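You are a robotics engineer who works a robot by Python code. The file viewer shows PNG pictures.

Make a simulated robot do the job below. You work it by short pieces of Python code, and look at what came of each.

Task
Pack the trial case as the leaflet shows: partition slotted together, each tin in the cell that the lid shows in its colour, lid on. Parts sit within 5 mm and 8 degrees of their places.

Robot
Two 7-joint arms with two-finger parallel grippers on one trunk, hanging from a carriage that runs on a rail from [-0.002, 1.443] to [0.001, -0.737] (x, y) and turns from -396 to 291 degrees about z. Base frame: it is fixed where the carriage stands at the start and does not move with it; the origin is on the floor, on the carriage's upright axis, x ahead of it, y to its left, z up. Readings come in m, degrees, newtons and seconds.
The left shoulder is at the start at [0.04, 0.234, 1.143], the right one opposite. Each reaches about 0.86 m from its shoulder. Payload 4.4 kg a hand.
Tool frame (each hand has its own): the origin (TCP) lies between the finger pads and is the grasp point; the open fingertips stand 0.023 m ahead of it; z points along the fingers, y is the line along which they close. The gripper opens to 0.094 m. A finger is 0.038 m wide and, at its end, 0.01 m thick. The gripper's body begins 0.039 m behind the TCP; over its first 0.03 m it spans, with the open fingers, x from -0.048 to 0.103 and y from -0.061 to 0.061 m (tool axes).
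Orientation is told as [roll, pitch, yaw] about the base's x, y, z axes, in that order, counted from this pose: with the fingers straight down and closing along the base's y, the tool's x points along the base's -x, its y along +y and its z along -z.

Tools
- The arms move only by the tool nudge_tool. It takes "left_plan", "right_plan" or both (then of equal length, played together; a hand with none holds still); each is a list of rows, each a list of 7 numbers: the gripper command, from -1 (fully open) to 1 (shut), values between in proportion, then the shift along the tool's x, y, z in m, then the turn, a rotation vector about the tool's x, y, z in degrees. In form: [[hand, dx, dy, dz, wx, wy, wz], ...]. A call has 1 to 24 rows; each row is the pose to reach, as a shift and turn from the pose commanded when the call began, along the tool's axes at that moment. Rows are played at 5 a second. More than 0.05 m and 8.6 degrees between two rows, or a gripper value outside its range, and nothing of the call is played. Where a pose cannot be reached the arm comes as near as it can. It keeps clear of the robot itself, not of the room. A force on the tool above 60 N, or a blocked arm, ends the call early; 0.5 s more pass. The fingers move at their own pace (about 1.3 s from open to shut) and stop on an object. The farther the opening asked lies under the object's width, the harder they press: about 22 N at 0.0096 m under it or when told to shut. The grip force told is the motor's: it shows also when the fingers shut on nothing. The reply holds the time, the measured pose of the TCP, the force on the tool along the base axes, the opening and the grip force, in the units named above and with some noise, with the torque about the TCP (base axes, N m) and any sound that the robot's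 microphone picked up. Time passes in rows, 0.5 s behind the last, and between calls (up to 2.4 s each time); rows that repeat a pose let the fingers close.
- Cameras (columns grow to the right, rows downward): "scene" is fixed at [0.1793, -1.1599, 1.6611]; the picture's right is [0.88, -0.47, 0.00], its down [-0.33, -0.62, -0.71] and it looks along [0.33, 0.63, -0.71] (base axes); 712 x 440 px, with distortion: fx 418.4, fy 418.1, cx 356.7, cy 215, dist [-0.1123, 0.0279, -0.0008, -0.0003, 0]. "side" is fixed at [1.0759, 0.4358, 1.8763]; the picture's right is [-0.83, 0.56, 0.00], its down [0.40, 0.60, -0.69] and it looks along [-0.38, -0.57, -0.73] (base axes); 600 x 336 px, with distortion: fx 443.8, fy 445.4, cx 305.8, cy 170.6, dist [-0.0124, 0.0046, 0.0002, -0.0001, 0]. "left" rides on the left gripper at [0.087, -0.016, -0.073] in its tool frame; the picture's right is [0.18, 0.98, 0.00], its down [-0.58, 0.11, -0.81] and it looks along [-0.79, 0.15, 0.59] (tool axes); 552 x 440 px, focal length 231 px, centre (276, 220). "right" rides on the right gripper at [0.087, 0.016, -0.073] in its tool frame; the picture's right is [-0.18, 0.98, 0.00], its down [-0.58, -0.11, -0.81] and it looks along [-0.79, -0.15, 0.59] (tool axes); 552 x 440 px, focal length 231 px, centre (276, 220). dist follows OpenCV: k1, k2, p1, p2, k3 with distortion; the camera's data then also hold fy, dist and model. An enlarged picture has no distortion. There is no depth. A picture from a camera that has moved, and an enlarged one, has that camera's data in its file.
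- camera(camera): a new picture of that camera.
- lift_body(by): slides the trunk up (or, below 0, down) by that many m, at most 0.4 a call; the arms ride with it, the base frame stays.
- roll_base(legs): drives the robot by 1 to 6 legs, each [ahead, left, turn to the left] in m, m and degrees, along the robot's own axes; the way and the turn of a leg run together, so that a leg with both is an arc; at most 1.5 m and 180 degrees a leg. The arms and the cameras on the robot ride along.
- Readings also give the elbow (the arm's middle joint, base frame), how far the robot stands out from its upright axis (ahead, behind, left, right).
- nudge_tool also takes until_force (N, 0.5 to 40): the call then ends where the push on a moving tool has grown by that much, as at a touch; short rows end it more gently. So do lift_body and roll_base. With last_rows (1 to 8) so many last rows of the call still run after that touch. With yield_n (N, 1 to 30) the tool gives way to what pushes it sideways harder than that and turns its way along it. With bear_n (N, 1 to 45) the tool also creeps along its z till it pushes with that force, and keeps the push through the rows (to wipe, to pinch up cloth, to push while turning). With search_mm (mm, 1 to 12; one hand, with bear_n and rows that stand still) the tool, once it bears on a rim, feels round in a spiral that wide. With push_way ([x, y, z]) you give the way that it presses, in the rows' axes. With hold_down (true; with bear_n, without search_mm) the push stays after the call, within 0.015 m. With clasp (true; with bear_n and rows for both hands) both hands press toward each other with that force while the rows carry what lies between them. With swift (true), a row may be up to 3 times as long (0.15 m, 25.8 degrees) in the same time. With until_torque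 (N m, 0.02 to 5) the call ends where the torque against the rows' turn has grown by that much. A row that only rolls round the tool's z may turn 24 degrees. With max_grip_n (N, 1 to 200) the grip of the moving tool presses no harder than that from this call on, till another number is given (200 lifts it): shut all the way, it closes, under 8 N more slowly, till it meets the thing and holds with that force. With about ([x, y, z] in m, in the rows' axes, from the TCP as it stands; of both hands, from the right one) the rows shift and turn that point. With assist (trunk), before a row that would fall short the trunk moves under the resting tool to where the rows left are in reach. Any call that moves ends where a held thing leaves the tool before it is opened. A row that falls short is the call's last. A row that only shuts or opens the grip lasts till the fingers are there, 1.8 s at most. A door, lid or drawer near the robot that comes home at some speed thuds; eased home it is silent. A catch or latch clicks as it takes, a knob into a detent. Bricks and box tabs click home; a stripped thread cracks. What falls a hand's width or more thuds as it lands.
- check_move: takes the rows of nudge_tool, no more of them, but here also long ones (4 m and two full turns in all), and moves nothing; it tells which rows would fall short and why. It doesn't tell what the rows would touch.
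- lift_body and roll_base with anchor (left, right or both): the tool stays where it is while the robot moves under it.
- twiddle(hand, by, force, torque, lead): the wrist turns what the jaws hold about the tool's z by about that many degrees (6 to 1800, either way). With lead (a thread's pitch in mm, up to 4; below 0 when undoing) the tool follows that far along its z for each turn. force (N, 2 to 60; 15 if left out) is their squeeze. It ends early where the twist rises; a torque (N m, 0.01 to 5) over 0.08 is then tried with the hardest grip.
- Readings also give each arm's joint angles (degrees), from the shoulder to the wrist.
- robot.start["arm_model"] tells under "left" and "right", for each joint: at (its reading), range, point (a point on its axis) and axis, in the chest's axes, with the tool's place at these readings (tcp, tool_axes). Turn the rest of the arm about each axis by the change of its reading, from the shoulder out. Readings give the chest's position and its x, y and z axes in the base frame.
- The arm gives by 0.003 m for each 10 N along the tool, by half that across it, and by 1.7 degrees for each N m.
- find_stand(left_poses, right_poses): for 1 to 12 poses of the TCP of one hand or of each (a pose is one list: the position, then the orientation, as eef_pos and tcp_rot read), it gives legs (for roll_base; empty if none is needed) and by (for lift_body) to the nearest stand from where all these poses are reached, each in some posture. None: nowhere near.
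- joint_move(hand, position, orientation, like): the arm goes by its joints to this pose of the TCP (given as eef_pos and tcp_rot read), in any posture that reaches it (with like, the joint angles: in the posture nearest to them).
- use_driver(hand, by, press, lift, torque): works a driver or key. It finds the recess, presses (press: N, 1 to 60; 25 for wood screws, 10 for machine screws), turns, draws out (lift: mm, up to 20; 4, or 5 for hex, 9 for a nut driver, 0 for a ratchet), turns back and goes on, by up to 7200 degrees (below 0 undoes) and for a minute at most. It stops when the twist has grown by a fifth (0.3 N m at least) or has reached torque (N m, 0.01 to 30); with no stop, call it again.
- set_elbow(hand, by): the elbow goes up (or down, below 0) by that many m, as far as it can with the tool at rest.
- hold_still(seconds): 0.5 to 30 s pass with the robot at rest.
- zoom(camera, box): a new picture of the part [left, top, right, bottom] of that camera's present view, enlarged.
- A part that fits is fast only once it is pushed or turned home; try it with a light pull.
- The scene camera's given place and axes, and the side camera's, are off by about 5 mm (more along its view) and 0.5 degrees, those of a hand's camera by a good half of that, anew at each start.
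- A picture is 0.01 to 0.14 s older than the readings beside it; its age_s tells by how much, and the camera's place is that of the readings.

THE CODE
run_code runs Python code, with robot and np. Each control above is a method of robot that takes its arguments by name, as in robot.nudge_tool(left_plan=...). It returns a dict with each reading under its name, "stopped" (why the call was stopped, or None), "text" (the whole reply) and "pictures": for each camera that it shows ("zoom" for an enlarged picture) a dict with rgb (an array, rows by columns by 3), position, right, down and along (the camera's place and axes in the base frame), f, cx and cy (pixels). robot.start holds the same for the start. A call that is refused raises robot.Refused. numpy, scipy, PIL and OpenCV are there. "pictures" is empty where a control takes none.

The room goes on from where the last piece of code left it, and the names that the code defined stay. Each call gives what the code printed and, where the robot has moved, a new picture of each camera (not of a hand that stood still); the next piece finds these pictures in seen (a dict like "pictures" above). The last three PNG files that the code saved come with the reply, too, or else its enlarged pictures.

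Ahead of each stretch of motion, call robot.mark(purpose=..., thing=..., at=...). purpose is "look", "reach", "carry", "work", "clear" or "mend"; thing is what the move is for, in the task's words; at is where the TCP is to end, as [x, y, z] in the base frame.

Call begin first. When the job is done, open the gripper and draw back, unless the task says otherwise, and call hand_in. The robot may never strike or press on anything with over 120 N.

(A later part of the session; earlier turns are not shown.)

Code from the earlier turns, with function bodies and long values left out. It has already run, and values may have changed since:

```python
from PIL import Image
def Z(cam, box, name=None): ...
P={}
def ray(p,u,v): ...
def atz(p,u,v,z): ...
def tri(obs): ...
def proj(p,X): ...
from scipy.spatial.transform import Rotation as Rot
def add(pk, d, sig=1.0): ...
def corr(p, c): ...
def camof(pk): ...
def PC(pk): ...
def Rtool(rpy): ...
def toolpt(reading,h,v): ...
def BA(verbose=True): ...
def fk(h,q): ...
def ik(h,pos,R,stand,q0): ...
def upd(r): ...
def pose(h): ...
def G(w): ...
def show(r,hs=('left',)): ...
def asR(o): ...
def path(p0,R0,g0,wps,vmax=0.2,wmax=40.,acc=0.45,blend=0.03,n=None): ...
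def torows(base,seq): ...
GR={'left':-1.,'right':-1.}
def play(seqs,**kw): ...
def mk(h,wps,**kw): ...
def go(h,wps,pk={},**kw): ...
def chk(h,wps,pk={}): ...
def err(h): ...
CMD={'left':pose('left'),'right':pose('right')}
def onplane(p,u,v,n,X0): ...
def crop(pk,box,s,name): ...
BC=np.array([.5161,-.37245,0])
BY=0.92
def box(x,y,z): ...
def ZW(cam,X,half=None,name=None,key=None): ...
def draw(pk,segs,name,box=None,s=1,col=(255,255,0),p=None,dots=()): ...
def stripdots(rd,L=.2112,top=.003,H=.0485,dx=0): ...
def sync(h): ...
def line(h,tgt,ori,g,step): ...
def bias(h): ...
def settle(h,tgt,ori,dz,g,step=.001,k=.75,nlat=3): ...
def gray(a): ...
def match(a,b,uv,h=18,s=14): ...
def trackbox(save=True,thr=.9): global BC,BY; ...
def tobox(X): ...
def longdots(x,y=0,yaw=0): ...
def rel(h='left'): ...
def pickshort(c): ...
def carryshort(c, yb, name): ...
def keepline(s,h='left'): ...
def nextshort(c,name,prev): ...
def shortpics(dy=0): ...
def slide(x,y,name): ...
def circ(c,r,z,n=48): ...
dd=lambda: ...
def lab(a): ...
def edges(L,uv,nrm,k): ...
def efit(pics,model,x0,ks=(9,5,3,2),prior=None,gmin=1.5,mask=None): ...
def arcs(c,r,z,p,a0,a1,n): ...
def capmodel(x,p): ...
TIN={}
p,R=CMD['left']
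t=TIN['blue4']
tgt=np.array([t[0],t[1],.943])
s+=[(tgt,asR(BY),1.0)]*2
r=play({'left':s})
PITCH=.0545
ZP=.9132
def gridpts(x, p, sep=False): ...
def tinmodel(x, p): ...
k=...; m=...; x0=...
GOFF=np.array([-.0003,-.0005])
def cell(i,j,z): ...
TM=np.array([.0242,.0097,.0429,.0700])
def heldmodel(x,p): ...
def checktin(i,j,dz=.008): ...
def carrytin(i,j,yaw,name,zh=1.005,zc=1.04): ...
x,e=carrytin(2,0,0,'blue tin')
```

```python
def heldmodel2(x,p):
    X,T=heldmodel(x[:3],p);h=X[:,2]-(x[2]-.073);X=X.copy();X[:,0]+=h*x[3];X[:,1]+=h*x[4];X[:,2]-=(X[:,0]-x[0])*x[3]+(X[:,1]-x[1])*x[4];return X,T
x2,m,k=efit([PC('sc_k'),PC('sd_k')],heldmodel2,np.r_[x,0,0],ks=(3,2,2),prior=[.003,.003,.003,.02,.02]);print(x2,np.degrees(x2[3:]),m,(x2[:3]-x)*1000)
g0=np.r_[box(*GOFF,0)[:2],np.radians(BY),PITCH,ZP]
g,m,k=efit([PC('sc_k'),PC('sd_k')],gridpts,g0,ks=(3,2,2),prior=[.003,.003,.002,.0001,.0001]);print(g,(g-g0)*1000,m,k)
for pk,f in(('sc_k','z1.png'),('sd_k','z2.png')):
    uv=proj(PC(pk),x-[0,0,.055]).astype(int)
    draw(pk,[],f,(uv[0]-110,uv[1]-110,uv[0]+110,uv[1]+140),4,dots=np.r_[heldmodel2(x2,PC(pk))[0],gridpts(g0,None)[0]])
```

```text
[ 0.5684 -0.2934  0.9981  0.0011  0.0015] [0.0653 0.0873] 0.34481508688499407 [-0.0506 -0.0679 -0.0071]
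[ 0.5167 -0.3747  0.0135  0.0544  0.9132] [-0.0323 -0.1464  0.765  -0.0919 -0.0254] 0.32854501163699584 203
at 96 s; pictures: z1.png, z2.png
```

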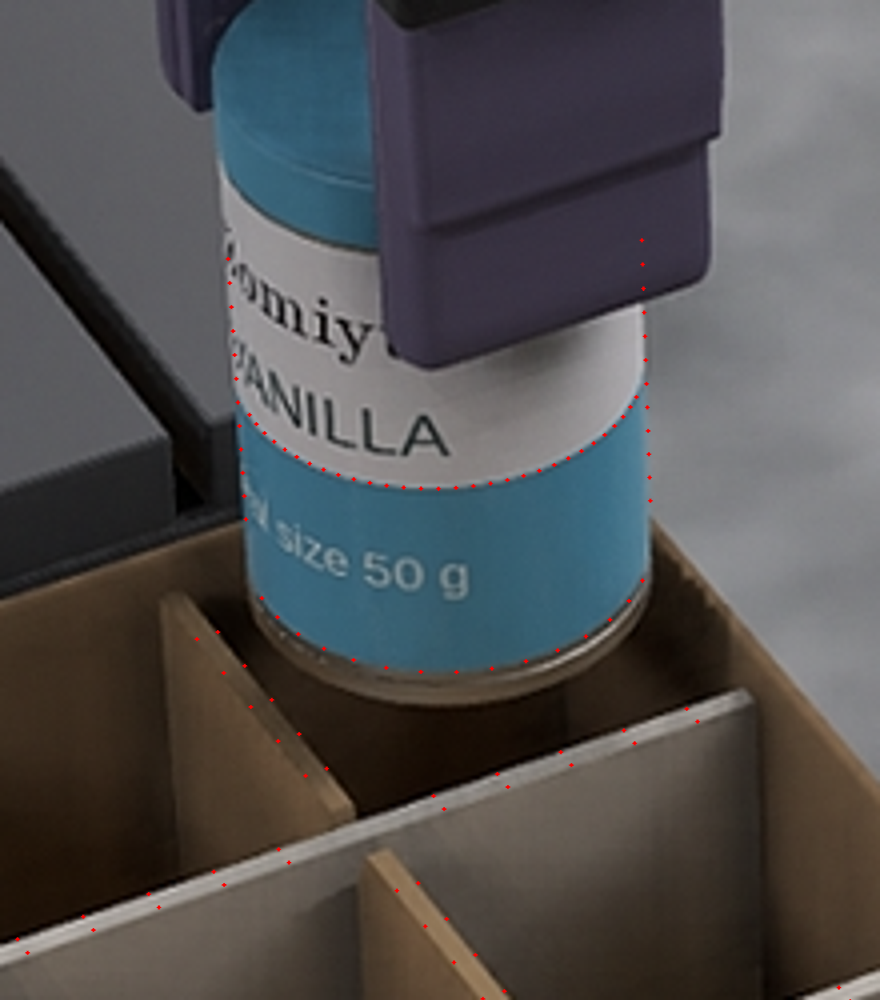

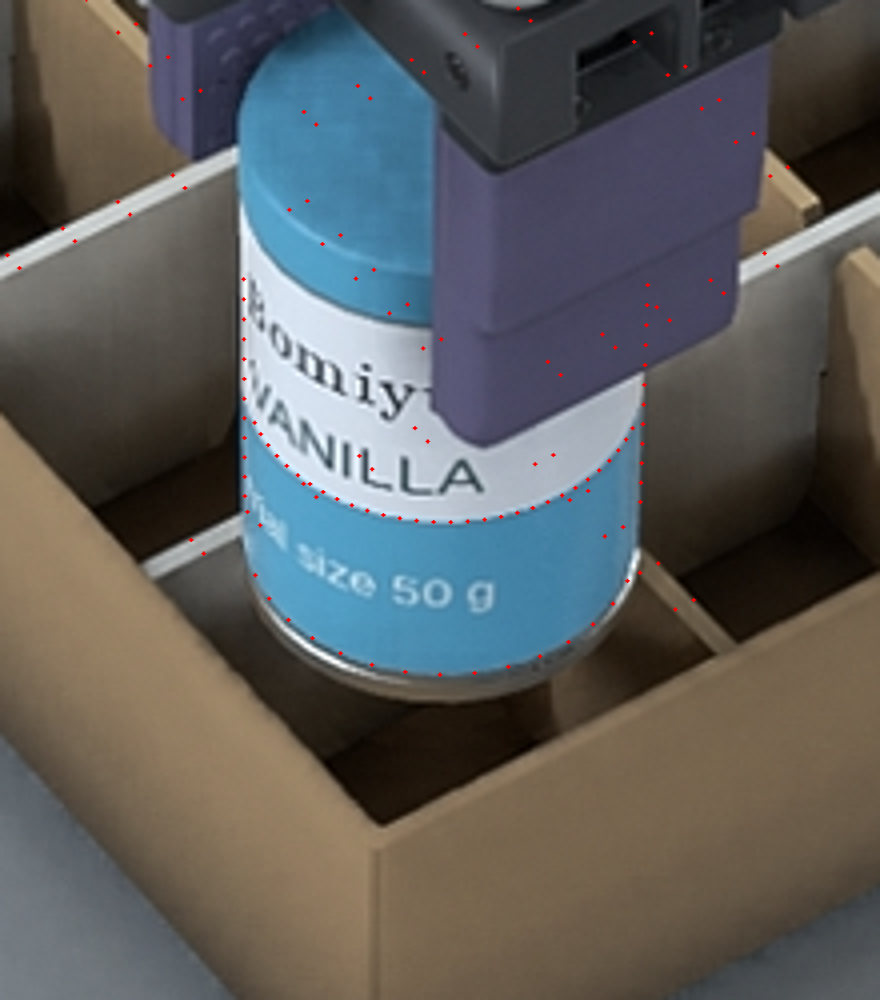

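```python
def centre(e,dz=.0045,k=.75):
    p,R=CMD['left'];d=np.r_[-k*e,0]
    return play({'left':[(p+d*a-[0,0,dz*b],R,1) for a,b in[(.5,.3),(1,.65),(1,1)]]},until_force=3)
def lower(x,e,k=.6,zend=None):
    # x: fitted tin top; goes down until the tin's foot meets the floor
    p,R=CMD['left'];d=np.r_[-k*e,0];zb=x[2]-.073
    feet=[zb-.001,zb-.0025]+list(np.arange(zb-.005,.909,-.003))
    if zend is None: feet+=list(np.linspace(feet[-1]-.0045,.8695,9))+list(np.arange(.8677,.8575,-.0015))
    else: feet+=list(np.linspace(feet[-1]-.0045,zend+.002,8))+[zend]
    s=[(p+d*min(1,(n+1)/2)+[0,0,f-zb],R,1) for n,f in enumerate(feet)][:24]
    r=play({'left':s},until_force=3.5)
    if r['stopped']: keepline(s)
    foot=zb+pose('left')[0][2]-ZREAD[0]
    print('foot z',round(foot,4),'rows',len(s));rel();return foot
ZREAD=[0]
r=centre(e);rel();x,e=checktin(2,0);ZREAD[0]=pose('left')[0][2]
if np.abs(e).max()<.0016: foot=lower(x,e)
```

```text
in box mm [  55.8   82.9 1001.1] rot [0.2, -0.1, 0.9] F [0.8, -0.1, -0.5] T [0.01, 0.0, -0.01] stop None
tin [ 0.5714 -0.291   0.993 ] fit 0.37 134 tin-cell mm [1.0852 0.8273] tin-cmd [-0.3289 -0.2811 -7.5063] tin-read [-0.381  -0.5463 -8.1063]
foot z 0.8653 rows 20
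  in box mm [ 55.1  84.3 946.4] rot [0.1, -0.1, 0.8] F [0.2, -0.1, -0.9] T [0.01, 0.0, 0.0] stop stopped in row 17 (left hand): the force on the tool changed by as much as was asked; the commanded pose now lies on the row's line, as far along as the tool got
at 100 s; pictures: scene, left, side, z1.png
```

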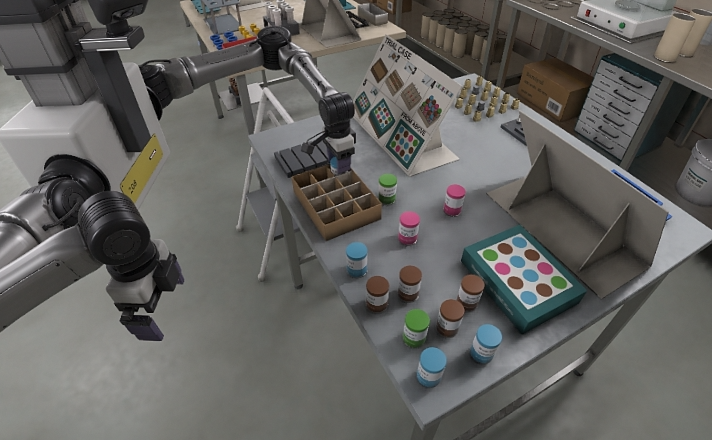

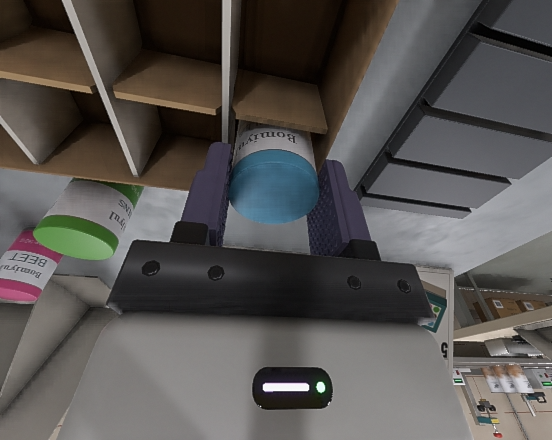

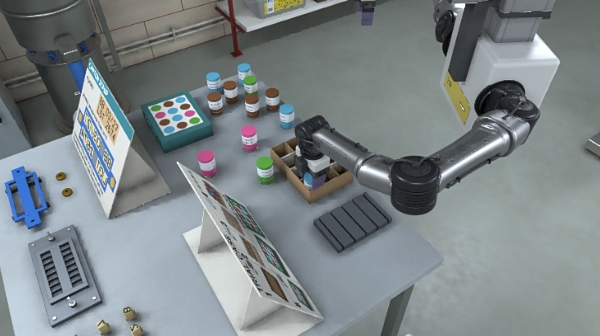

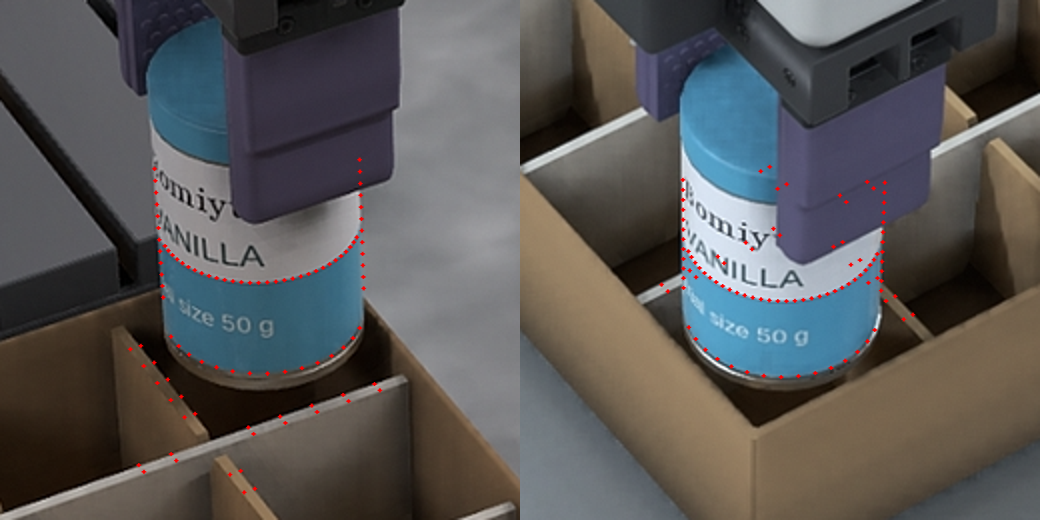

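```python
PLACED=[(2,0)]
def release(name,w=.060):
    p,R=CMD['left']
    robot.mark(purpose='clear',thing=name,at=(p+[0,0,.04]).tolist())
    return play({'left':[(p,R,G(w))]})
def picktin(n,yaw,name,zg=.943,zc=.992,w=.066,corr_=np.zeros(3)):
    p,R=CMD['left'];t=TIN[n];tgt=np.array([t[0],t[1],zg])+corr_
    robot.mark(purpose='reach',thing=name,at=tgt.tolist())
    a=p.copy();a[2]=max(zc,p[2]);b=tgt.copy();b[2]=zc
    wp=([(a,R,GR['left'],.14,.018)] if p[2]<zc-.003 else [])+[(b,yaw+BY,G(w),.23,.016),(tgt,yaw+BY,G(w),.07)]
    s=mk('left',wp,vmax=.23,wmax=41);s+=[(tgt,asR(yaw+BY),1.0)]*2
    c=robot.check_move(left_plan=torows(CMD['left'],s))['text'];print(len(s),c)
    assert 'every row' in c
    r=play({'left':s});show(r);err('left')
    assert .044<r['left_grip_width']<.051
release('blue tin');picktin('green2',0,'green tin')
BD=np.array([.0823,.1095,.9172,.8612])
def boxmodel(x,p,dims=None):
    hx,hy,zt,zb=dims if dims is not None else BD
    sg=1 if p['position'][1]>0 else -1;pts=[];T=[]
    for u in np.linspace(-.93,.93,24):
        for z in(zt,):
            pts.append([sg*hx,u*hy,z]);T.append([0,1,0]);pts.append([u*hx,sg*hy,z]);T.append([1,0,0])
        pts.append([u*hx,sg*hy,zb]);T.append([1,0,0])
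        if sg>0: pts.append([sg*hx,u*hy,zb]);T.append([0,1,0])
    for z in np.linspace(zb+.005,zt-.005,14):
        for a,b in((1,-1),(-1,1)): pts.append([a*hx,b*hy,z]);T.append([0,0,1])
    R=Rot.from_euler('z',x[2]).as_matrix();return np.array(pts)@R.T+[x[0],x[1],0],np.array(T,float)@R.T
def occl(p,X,uv=None):
    ok=np.ones(len(X),bool);o=p['position']
    for ij in PLACED:
        c=cell(*ij,0)
        for z in np.linspace(.913,.94,7):
            t=(z-X[:,2])/(o[2]-X[:,2]);Q=X+(o-X)*t[:,None];ok&=~((t>=-.001)&(np.linalg.norm(Q[:,:2]-c[:2],axis=1)<.027))
    return ok
def fitgrid(show_=True):
    P['sc_cur']=Z('scene',[280,150,395,245]);P['sd_cur']=Z('side',[262,122,366,208])
    g0=np.r_[box(*GOFF,0)[:2],np.radians(BY),PITCH,ZP]
    g,m,k=efit([PC('sc_cur'),PC('sd_cur')],gridpts,g0,ks=(3,2,1.5),prior=[.003,.003,.01,.00003,.00003],mask=occl);print('grid moved',(g-g0)[:2]*1000,np.degrees(g-g0)[2],m,k);return g
trackbox(False);g=fitgrid();print(tobox(np.r_[g[:2],0])*1000,np.degrees(g[2]))
```

```text
13 every row is in reach
t 105.1 stopped: None
  left [0.6517, -0.4213, 0.943] [0.1, -0.1, 0.9] F [0.2, 0.3, -0.8] T [-0.03, -0.02, 0.02] w 0.0476 g 21.6 q [89.9, 13.6, -99.8, 52.5, 95.8, -82.2, 68.7]
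  | left joints allow a turn about the tool's z of: [240.0, -100.0]
meas-cmd mm [-2.5758  0.8684  0.    ] deg [ 0.1014 -0.0986  0.17  ]
sc_box A [3.3 0.1] 0.58; sc_box B [0. 0.] 0.0; sc_box C [2.5 1.9] 0.96; sc_box D [0. 0.] 0.0; sc_box Db [2.1 1.3] 1.0; sc_box Cb [2.9 1.7] 0.99; sd_box A [0. 0.] 0.0; sd_box B [-3.7  0.3] 0.86; sd_box C [-12.6  -7.9] 0.54; sd_box D [-11.7  12.9] 0.62; 
box shift [ 1.0178 -1.7055 -0.1987] rms 0.17518033210313874 [ 0.5171 -0.3742  0.    ] 0.7212668347675674
grid moved [-0.0843 -0.1135] 0.030294724087136907 0.28419978531440016 295
[-0.3857 -0.6124  0.    ] 0.7515615588547043
at 105 s; pictures: scene, left, side, 236_zoom.png, 237_zoom.png, 238_zoom.png
```

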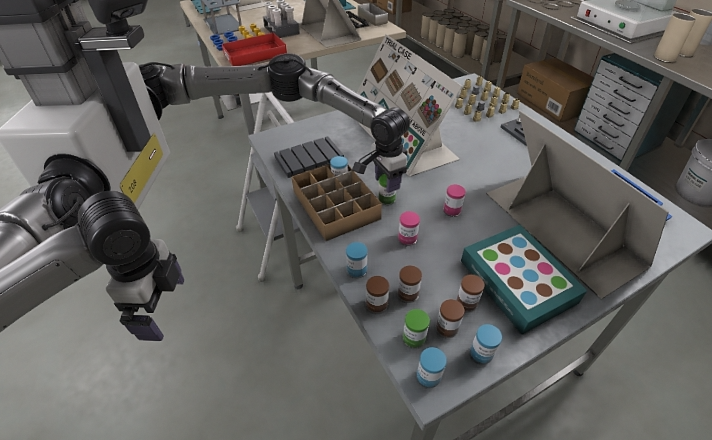

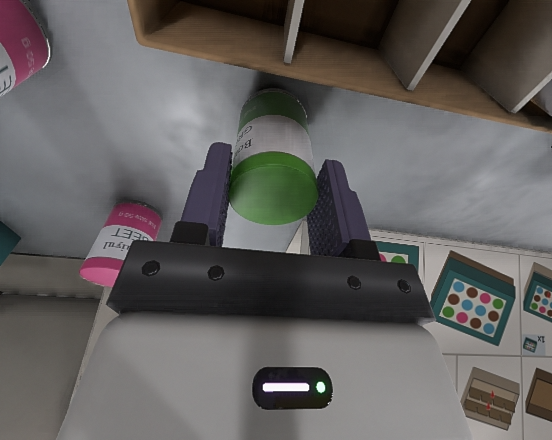

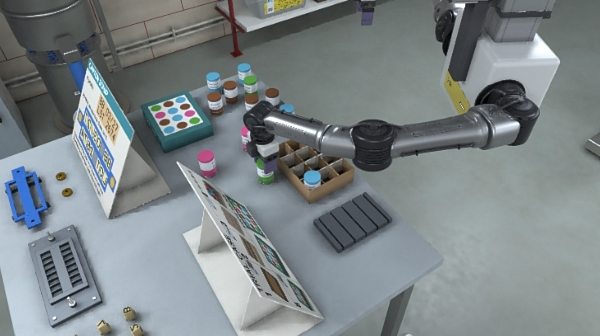

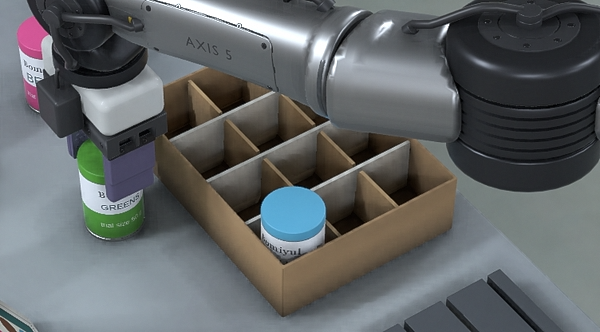

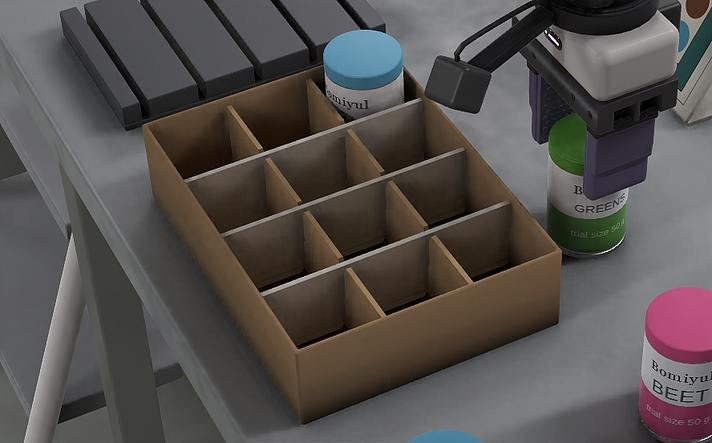

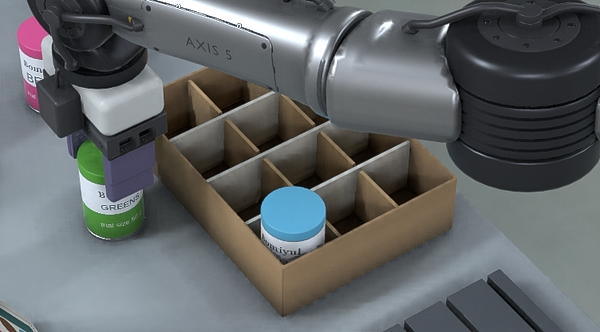

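```python
def handcam(p):
    F=np.diag([-1.,1,-1]);al=np.array([-.7925,.1484,.5915]);rt=np.array([.1840,.9829,0]);rt-=al*(al@rt);rt/=np.linalg.norm(rt);al/=np.linalg.norm(al);dn=np.cross(al,rt)
    q=dict(p);q['position']=F@np.array([.087,-.0165,-.0727]);q['right'],q['down'],q['along']=F@rt,F@dn,F@al;return q
def handmodel(x,p):
    A=arcs(x,TM[0],x[2]-TM[1],p,-60,60,25);B=arcs(x,TM[0],x[2]-TM[2],p,-60,60,25);C=arcs(x,TM[0],x[2]-TM[3],p,-60,60,15);D=arcs(x,TM[0],x[2]-.0004,p,100,260,30)
    return tuple(np.concatenate([k[i] for k in(A,B,C,D)]) for i in(0,1))
xr,m,k=efit([handcam(P['l_t'])],handmodel,[0,0,-.007],ks=(25,14,8,4,3),prior=[.005,.005,.005]);print(xr*1000,m,k)
def inhand(save='z2.png'):
    p=handcam(Z('left',[170,40,390,220]))
    x,m,k=efit([p],handmodel,xr,ks=(16,10,5,3),prior=[.005,.005,.005]);d=x-xr
    print('in hand mm',d*1000,round(m,2),k);draw(None,[],save,p=p,dots=handmodel(x,p)[0])
    return np.array([-d[0],0,-d[2]])  # tool axes
IH=inhand()
def carrytin(i,j,yaw,name,zh=1.002,zc=1.04,IH_=None):
    p,R=CMD['left'];o=asR(yaw+BY)@IH;o[2]=0;tg=cell(i,j,zh)-o;tg[2]+=IH[2]
    robot.mark(purpose='carry',thing=name,at=cell(i,j,.945).tolist())
    a=p.copy();a[2]=zc+.005;b=tg.copy();b[2]=zc+.005
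    wp=[(a,R,1,.15,.022),(b,yaw+BY,1,.22,.015),(tg+[0,0,.008],yaw+BY,1,.07,0),(tg,yaw+BY,1,.02)]
    s=mk('left',wp,vmax=.22,wmax=41);c=robot.check_move(left_plan=torows(CMD['left'],s[:24]))['text'];print(len(s),c);assert 'every row' in c
    r=play({'left':s});show(r);err('left')
    return checktin(i,j,dz=.0075+IH[2])
x,e=carrytin(2,3,0,'green tin')
```

```text
[ 4.3596 -0.8811 -9.772 ] 0.4298138259749863 84
in hand mm [ 1.6313  0.0042 -0.2889] 0.33 82
12 every row is in reach
t 107.9 stopped: None
  left [0.5695, -0.4533, 1.0011] [0.1, -0.1, 0.8] F [1.2, 0.5, -1.6] T [-0.01, 0.0, 0.01] w 0.0476 g 22.4 q [96.2, 13.3, -98.7, 68.0, 98.2, -85.7, 84.0]
  | left joints allow a turn about the tool's z of: [250.0, -90.0]
meas-cmd mm [-1.3646  2.1854 -1.1889] deg [ 0.1013 -0.0987  0.0788]
tin [ 0.5704 -0.4552  0.9943] fit 0.26 134 tin-cell mm [-2.1202  0.2216] tin-cmd [-0.489   0.2421 -8.0366] tin-read [ 0.8756 -1.9433 -6.8477]
at 108 s; pictures: scene, left, side, z2.png, z1.png
```

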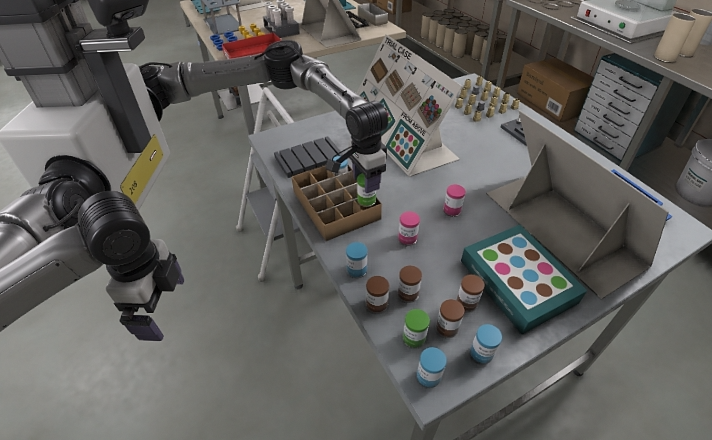

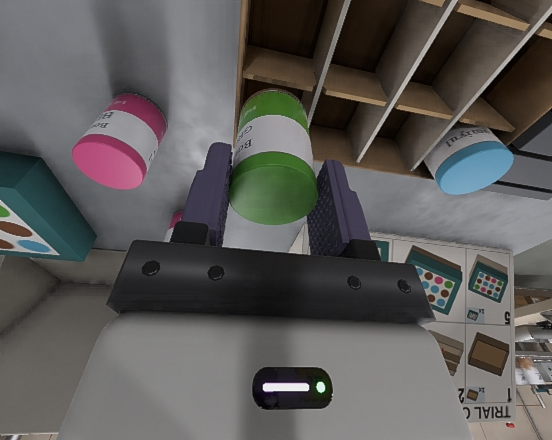

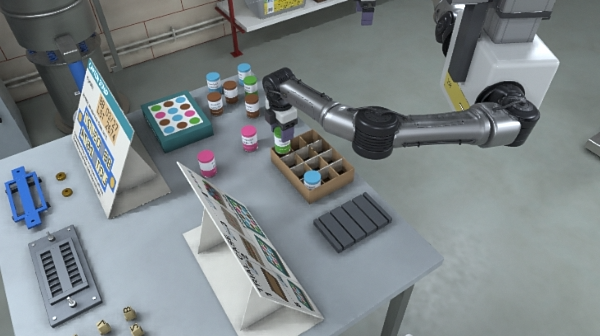

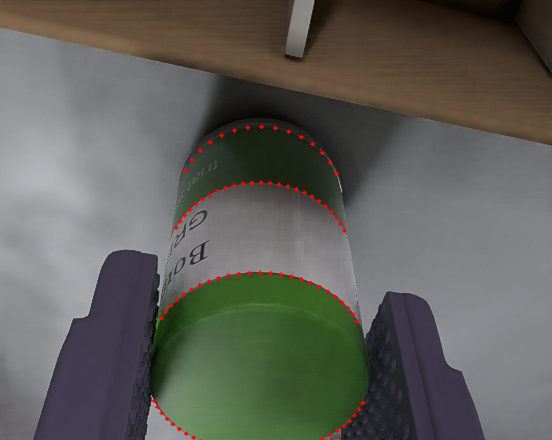

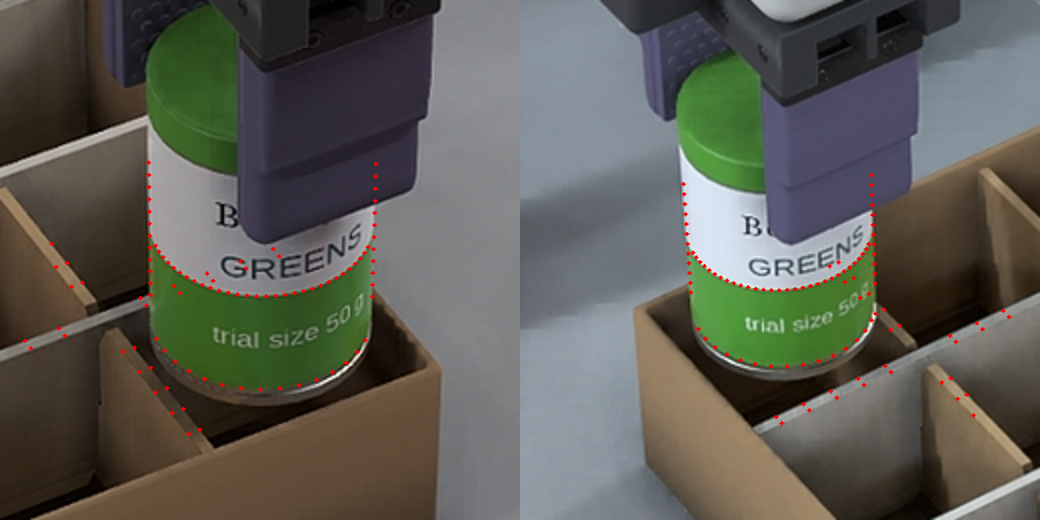

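```python
def seat(i,j,x,e,zend=None):
    for it in range(2):
        if np.abs(e).max()<.0012: break
        dz=float(np.clip(x[2]-.073-.9195,0,.004))
        r=centre(e,dz=dz,k=.5);x,e=checktin(i,j,dz=.0075+IH[2])
    if np.abs(e).max()>.0017: print('still off');return x,e,None
    ZREAD[0]=pose('left')[0][2];foot=lower(x,e,k=.4,zend=zend)
    return x,e,foot
x,e,foot=seat(2,3,x,e)
```

```text
tin [ 0.5729 -0.4557  0.9934] fit 0.23 135 tin-cell mm [ 0.4392 -0.1981] tin-cmd [ 1.0103 -0.0668 -7.1667] tin-read [ 1.8349  0.837  -7.5302]
foot z 0.8647 rows 21
  in box mm [ 52.9 -81.6 945.2] rot [0.1, -0.1, 0.8] F [-0.4, 1.2, 0.5] T [0.0, 0.02, 0.0] stop stopped in row 18 (left hand): the force on the tool changed by as much as was asked; the commanded pose now lies on the row's line, as far along as the tool got
at 113 s; pictures: scene, left, side, z1.png
```

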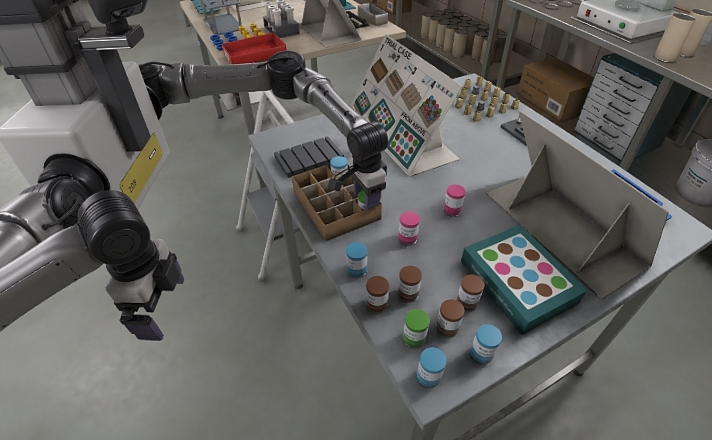

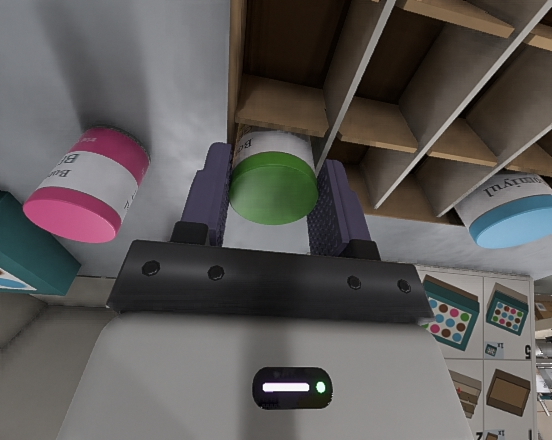

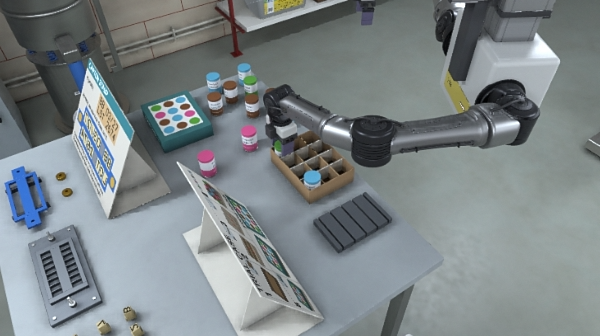

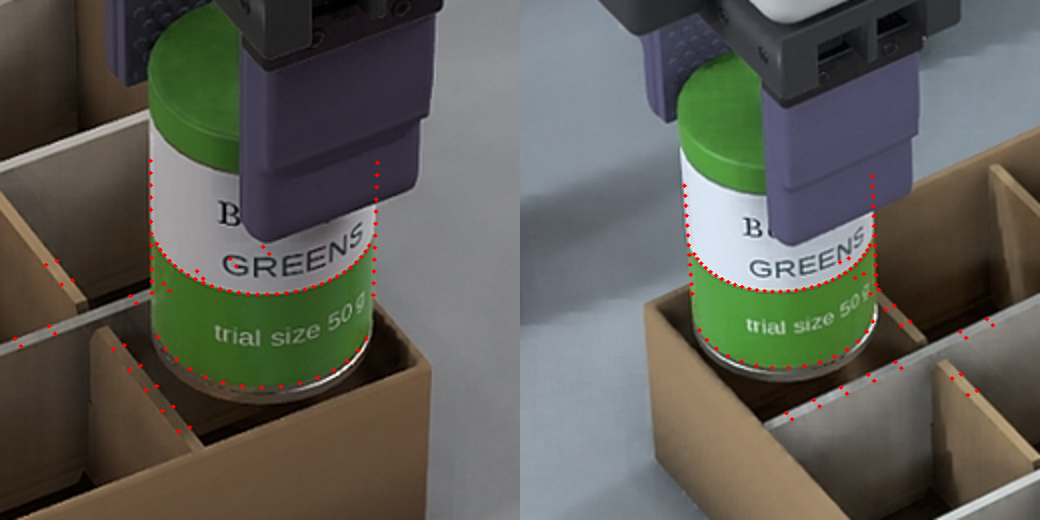

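```python
PLACED.append((2,3))
release('green tin')
p,R=CMD['left']
r=go('left',[(p+[0,0,.055],R,G(.066),.12)])
robot.mark(purpose='reach',thing='brown tin',at=[TIN['brown4'][0],TIN['brown4'][1],.943])
before=pose('left')[0];c0=np.array(r['chest position'])
r=upd(robot.roll_base(legs=[[.43*np.sin(np.radians(29.2)),-.43*np.cos(np.radians(29.2)),0]]));print(r['text'])
print(pose('left')[0]-before, np.array(r['chest position'])-c0)
```

```text
t 115.3 stopped: None
  left [0.5739, -0.4552, 1.0004] [0.1, -0.1, 0.8] F [0.1, -0.5, -0.2] T [-0.03, -0.02, 0.0] w 0.0659 g 0.0 q [95.0, 13.1, -97.4, 66.9, 96.9, -86.3, 83.3]
  | left joints allow a turn about the tool's z of: [250.0, -90.0]
time_s: 118.1
left_eef_pos: [0.5733, -0.8791, 1.0027]
left_tcp_rot: [0.1, -0.1, 0.9]
left_wrist_force: [0.1, 0.3, 0.1]
left_torque: [0.03, 0.04, -0.01]
left_grip_width: 0.0659
left_grasp_force: 0.0
left_joint angles: [95.1, 13.2, -97.4, 67.0, 96.9, -86.3, 83.4]
left_elbow: [0.5013, -0.5601, 1.1781]
right_eef_pos: [0.0655, -1.1262, 1.1319]
right_tcp_rot: [0.0, -0.1, -29.2]
right_wrist_force: [-0.9, -0.6, -0.1]
right_torque: [0.03, -0.05, -0.03]
right_grip_width: 0.0938
right_grasp_force: 0.2
right_joint angles: [18.2, 101.1, 3.0, 130.2, -67.8, 99.0, -139.5]
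right_elbow: [-0.2528, -1.1626, 1.233]
trunk travel left (down, up): [-0.61, 0.16]
robot x, y, heading: [0.0011, -0.6124, -29.4]
stands out: [0.684, 0.094, 0.365, 0.68]
chest position: [-0.0002, -0.6131, 1.1526]
chest axes: [[0.8725, -0.4887, 0.0], [0.4887, 0.8725, -0.0001], [0.0001, 0.0001, 1.0]]
[-0.0006 -0.4239  0.0023] [-0.0011 -0.4229  0.    ]
at 118 s; pictures: scene, right, left, side
```

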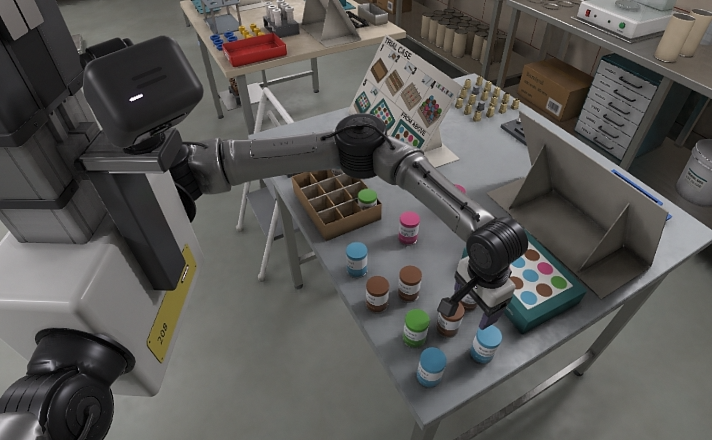

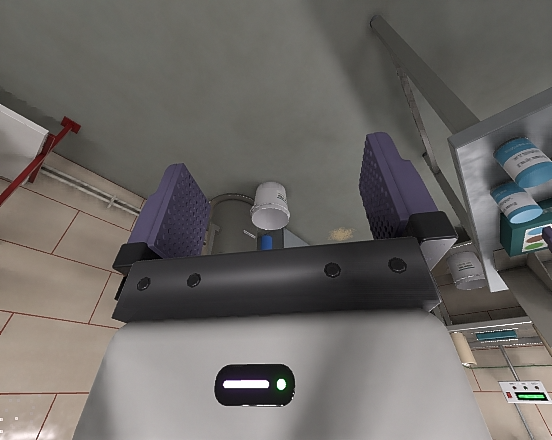

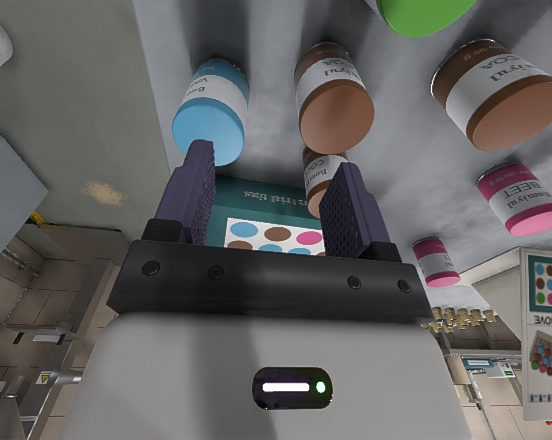

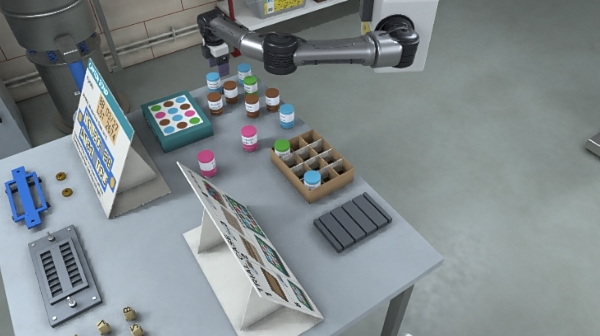

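```python
sh=np.array([-.0005,-.4237,0])
CMD['left']=(CMD['left'][0]+sh,CMD['left'][1]);CMD['right']=pose('right');err('left')
XR0=xr-np.array([0,0,-.0075])
def handloc(n):
    p=handcam(robot.camera(camera='left')['pictures']['left']);tp,R=CMD['left'];M=R@np.diag([-1.,1,-1])
    x0=M.T@(TIN[n][:3]-tp)+XR0;uv=proj(p,x0-[0,0,.02]).astype(int)
    p=handcam(Z('left',[max(0,uv[0]-90),max(0,uv[1]-72),max(0,uv[0]-90)+180,max(0,uv[1]-72)+144]))
    x,m,k=efit([p],handmodel,x0,ks=(16,10,5,3),prior=[.005,.005,.005]);draw(None,[],'z3.png',p=p,dots=handmodel(x,p)[0])
    print('tin seen minus expected (mm)',M@(x-x0)*1000,m,k);return M@(x-x0)
d=handloc('brown4');d2=handloc('blue2')
g=fitgrid()
```

```text
meas-cmd mm [2.051  0.1169 2.5   ] deg [ 0.1014 -0.0986  0.1788]
tin seen minus expected (mm) [-3.1696 -1.6843 -1.6107] 0.30642012060440826 93
tin seen minus expected (mm) [-3.8237 -1.9952 -1.3154] 0.38959640978837595 90
grid moved [-0.0847 -0.2429] 0.061203014899744335 0.30217462646743315 289
at 118 s; pictures: z3.png
```

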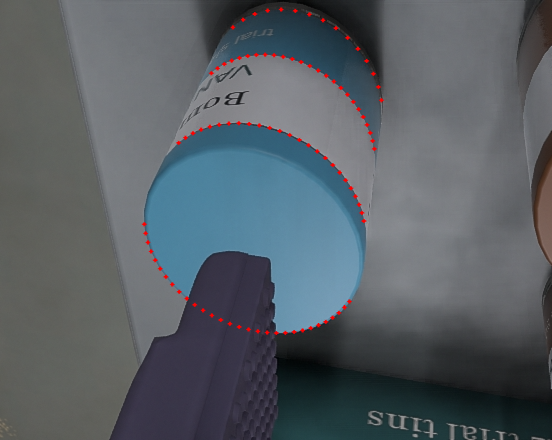

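```python
picktin('brown4',0,'brown tin',corr_=np.array([-.0015,-.0013,0]))
IH=inhand()
x,e=carrytin(1,0,0,'brown tin')
```

```text
9 every row is in reach
t 121.1 stopped: None
  left [0.56, -0.8398, 0.9446] [0.1, -0.1, 0.9] F [0.3, -0.2, -0.5] T [0.02, 0.04, 0.03] w 0.0478 g 22.3 q [90.7, 19.9, -98.8, 78.3, 92.2, -81.9, 88.3]
  | left joints allow a turn about the tool's z of: [260.0, -80.0]
meas-cmd mm [ 1.5709 -0.1359  1.6   ] deg [ 0.1014 -0.0986  0.1788]
in hand mm [-1.0785  0.0169 -2.0189] 0.33 90
22 every row is in reach
t 126.0 stopped: None
  left [0.5181, -0.2928, 1.0079] [0.1, -0.2, 0.9] F [0.0, -0.1, -1.3] T [0.0, -0.01, -0.04] w 0.0478 g 21.9 q [103.5, 104.5, -97.1, 122.6, 90.2, -96.8, 48.4]
  | left joints allow a turn about the tool's z of: [220.0, -120.0]
meas-cmd mm [ 1.2297 -0.1478  3.8811] deg [ 0.1028 -0.1986  0.1789]
tin [ 0.5179 -0.2929  0.9983] fit 0.27 135 tin-cell mm [ 2.0946 -0.2037] tin-cmd [ 1.0162 -0.2173 -5.7219] tin-read [-0.2135 -0.0694 -9.603 ]
at 126 s; pictures: scene, left, side, z2.png, z1.png
```

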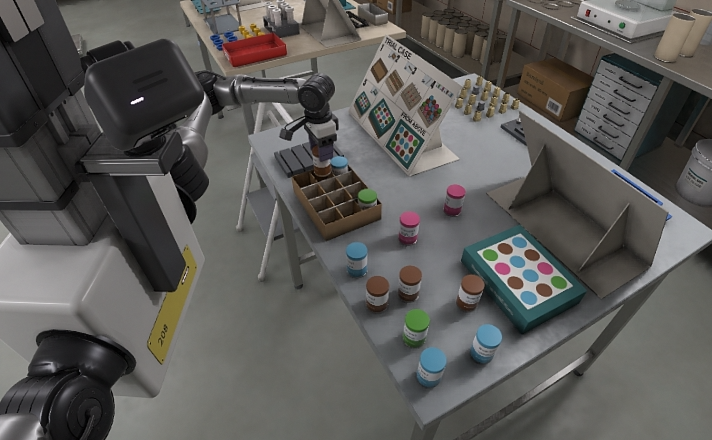

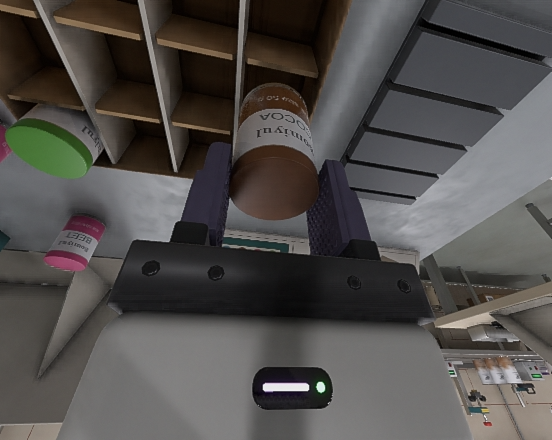

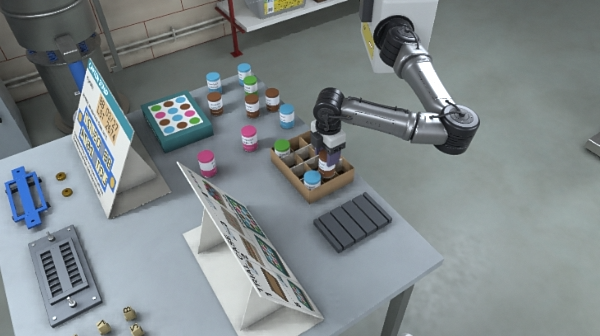

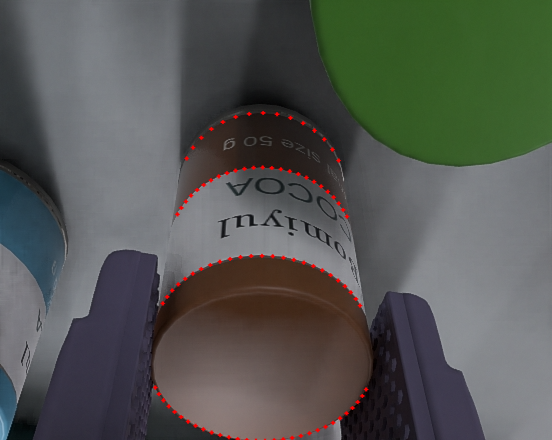

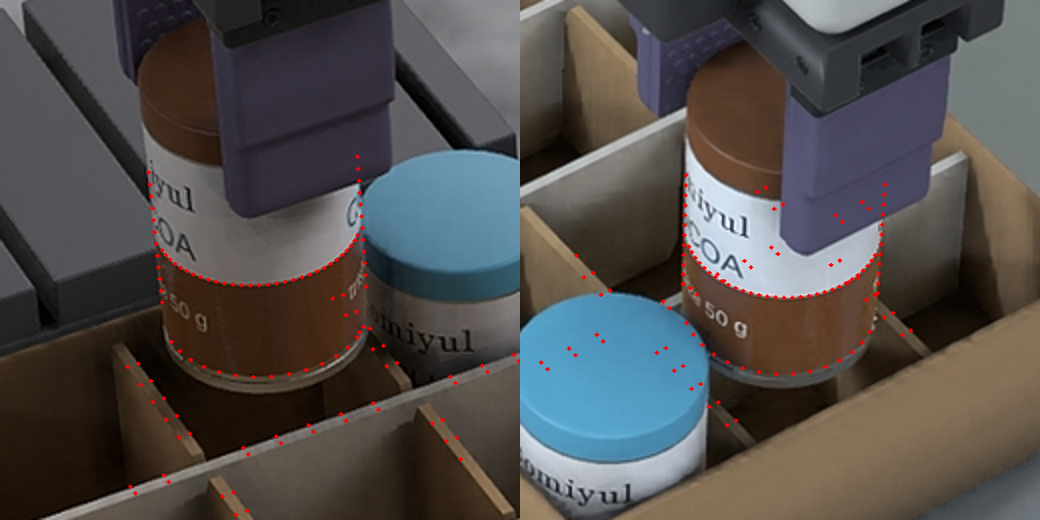

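```python
def setgrid(g):
    global BC,BY
    BY=float(np.degrees(g[2]));c,s=np.cos(g[2]),np.sin(g[2]);BC=np.r_[g[0]-(c*GOFF[0]-s*GOFF[1]),g[1]-(s*GOFF[0]+c*GOFF[1]),0]
def nexttin(prev,n,i,j,yaw,name,**kw):
    release(prev);picktin(n,yaw,name,**kw)
    global IH
    IH=inhand();g=fitgrid()
    return g
x,e,foot=seat(1,0,x,e)
assert foot is not None and foot<.868
PLACED.append((1,0))
CMD['left']=(CMD['left'][0]+[.0008,0,0],CMD['left'][1])
g=nexttin('brown tin','green1',0,0,0,'green tin',corr_=np.array([-.0015,-.0013,0]))
x,e=carrytin(0,0,0,'green tin')
```

```text
tin [ 0.5164 -0.293   0.9941] fit 0.24 135 tin-cell mm [ 0.6198 -0.3664] tin-cmd [ 0.5887 -0.4818 -5.9283] tin-read [ -1.5883  -1.5321 -10.0094]
foot z 0.8654 rows 21
  in box mm [  0.5  81.3 948.4] rot [0.1, -0.2, 0.9] F [0.3, -1.2, 0.0] T [0.0, 0.02, -0.02] stop stopped in row 18 (left hand): the force on the tool changed by as much as was asked; the commanded pose now lies on the row's line, as far along as the tool got
21 every row is in reach
t 137.3 stopped: None
  left [0.4863, -0.8238, 0.9423] [0.0, -0.2, 0.8] F [0.7, 0.0, 0.8] T [-0.01, 0.01, 0.0] w 0.0478 g 21.7 q [90.9, 22.6, -98.5, 94.8, 89.9, -81.9, 102.3]
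  | left joints allow a turn about the tool's z of: [270.0, -70.0]
meas-cmd mm [ 3.5152  1.6782 -0.7   ] deg [ 0.0027 -0.2     0.0787]
in hand mm [-2.0418  0.0297  0.1511] 0.25 87
grid moved [-0.0545 -0.2326] 0.05018382206084668 0.3075733438714944 259
22 every row is in reach
t 142.0 stopped: None
  left [0.464, -0.2901, 1.0016] [0.1, -0.2, 0.9] F [-0.4, -0.4, -0.6] T [-0.04, 0.0, -0.01] w 0.0478 g 22.0 q [103.9, 111.7, -97.2, 132.5, 89.9, -97.6, 51.2]
  | left joints allow a turn about the tool's z of: [220.0, -120.0]
meas-cmd mm [ 0.5121  3.2242 -0.2489] deg [ 0.1028 -0.1986  0.1789]
tin [ 0.4621 -0.2923  0.9945] fit 0.24 133 tin-cell mm [0.6573 1.0712] tin-cmd [-1.3843  1.0455 -7.304 ] tin-read [-1.8965 -2.1787 -7.0552]
at 142 s; pictures: scene, left, side, z2.png, z1.png
```

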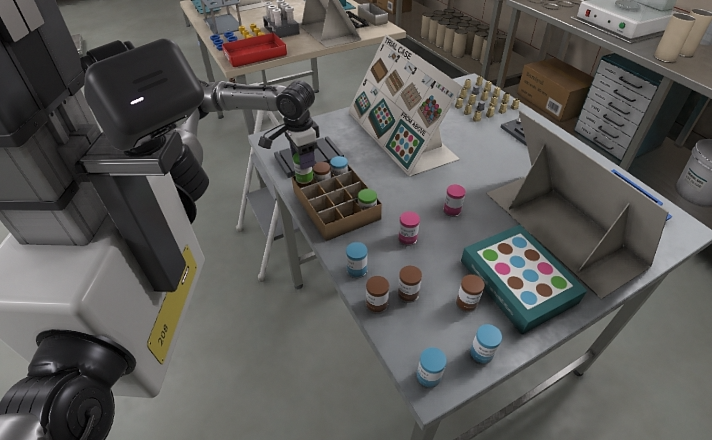

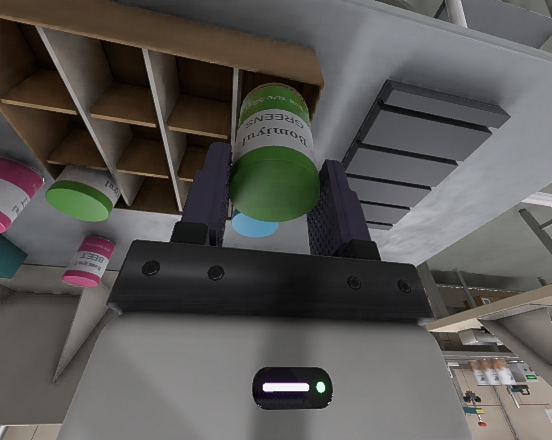

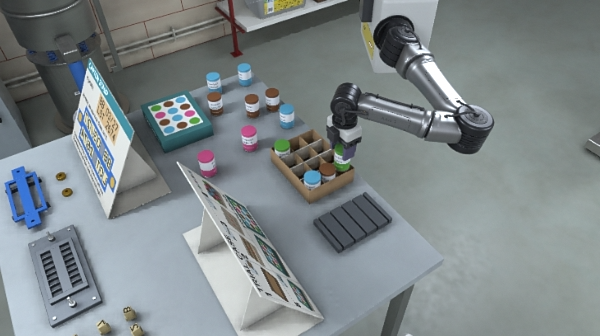

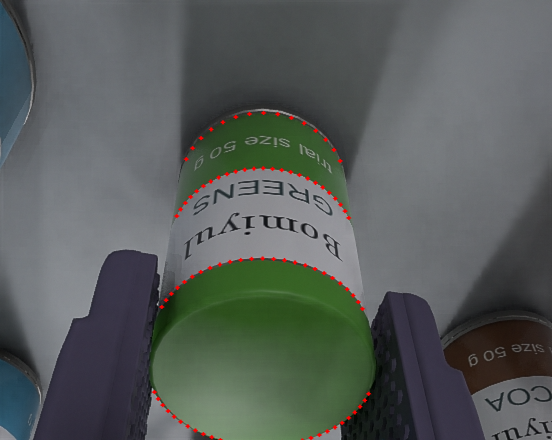

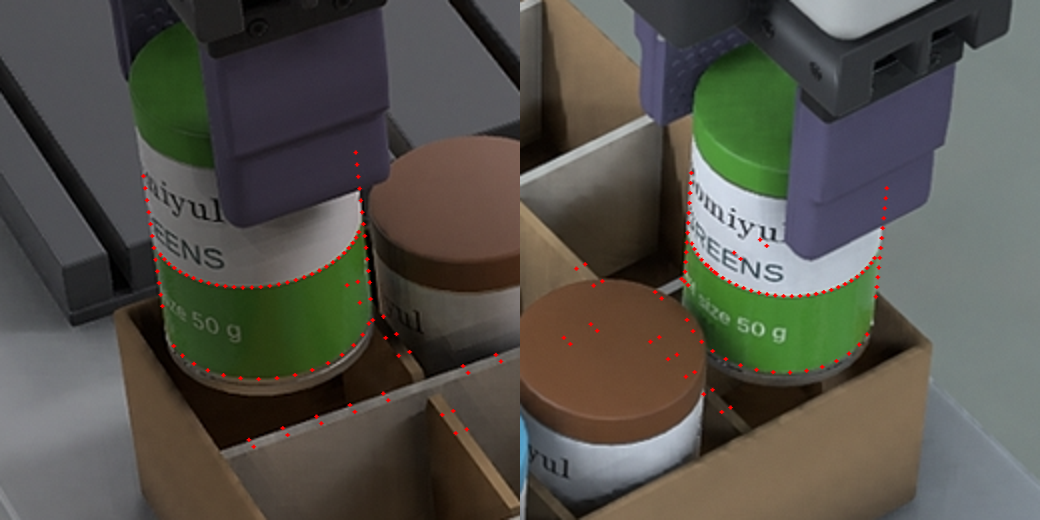

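```python
x,e,foot=seat(0,0,x,e)
assert foot is not None and foot<.868
PLACED.append((0,0))
CMD['left']=(CMD['left'][0]+[.0005,.0006,0],CMD['left'][1])
g=nexttin('green tin','brown2',1,3,0,'brown tin',corr_=np.array([-.001,-.0007,0]))
if np.linalg.norm(g[:2]-box(*GOFF,0)[:2])>.0005: setgrid(g)
x,e=carrytin(1,3,0,'brown tin')
```

```text
foot z 0.8668 rows 21
  in box mm [-52.7  80.5 946.9] rot [0.0, -0.2, 0.8] F [0.5, 0.9, 1.0] T [-0.01, -0.01, -0.01] stop stopped in row 18 (left hand): the force on the tool changed by as much as was asked; the commanded pose now lies on the row's line, as far along as the tool got
19 every row is in reach
t 152.0 stopped: None
  left [0.5333, -0.7214, 0.9418] [0.1, -0.3, 0.8] F [0.3, -0.3, 0.3] T [-0.04, -0.03, 0.01] w 0.0477 g 21.7 q [92.5, 38.4, -100.2, 103.4, 89.6, -81.2, 95.0]
  | left joints allow a turn about the tool's z of: [260.0, -70.0]
meas-cmd mm [ 0.5098  1.7406 -1.2   ] deg [ 0.104  -0.2986  0.079 ]
in hand mm [-0.167   0.0077  1.0949] 0.21 82
grid moved [-0.0501 -0.1965] 0.06469762085002997 0.30709519304259003 246
16 every row is in reach
t 155.5 stopped: None
  left [0.5195, -0.4565, 0.9992] [0.1, -0.2, 0.8] F [-0.4, -0.2, -1.4] T [-0.01, -0.01, 0.0] w 0.0477 g 21.1 q [98.4, 81.6, -96.5, 127.3, 91.8, -90.7, 75.8]
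  | left joints allow a turn about the tool's z of: [240.0, -90.0]
meas-cmd mm [ 1.483  -0.3493 -1.7051] deg [ 0.1026 -0.1987  0.0789]
tin [ 0.5183 -0.4567  0.9938] fit 0.24 133 tin-cell mm [ 0.4228 -0.5469] tin-cmd [ 0.2558 -0.549  -7.0573] tin-read [-1.2272 -0.1997 -5.3522]
at 156 s; pictures: scene, left, side, z2.png, z1.png
```

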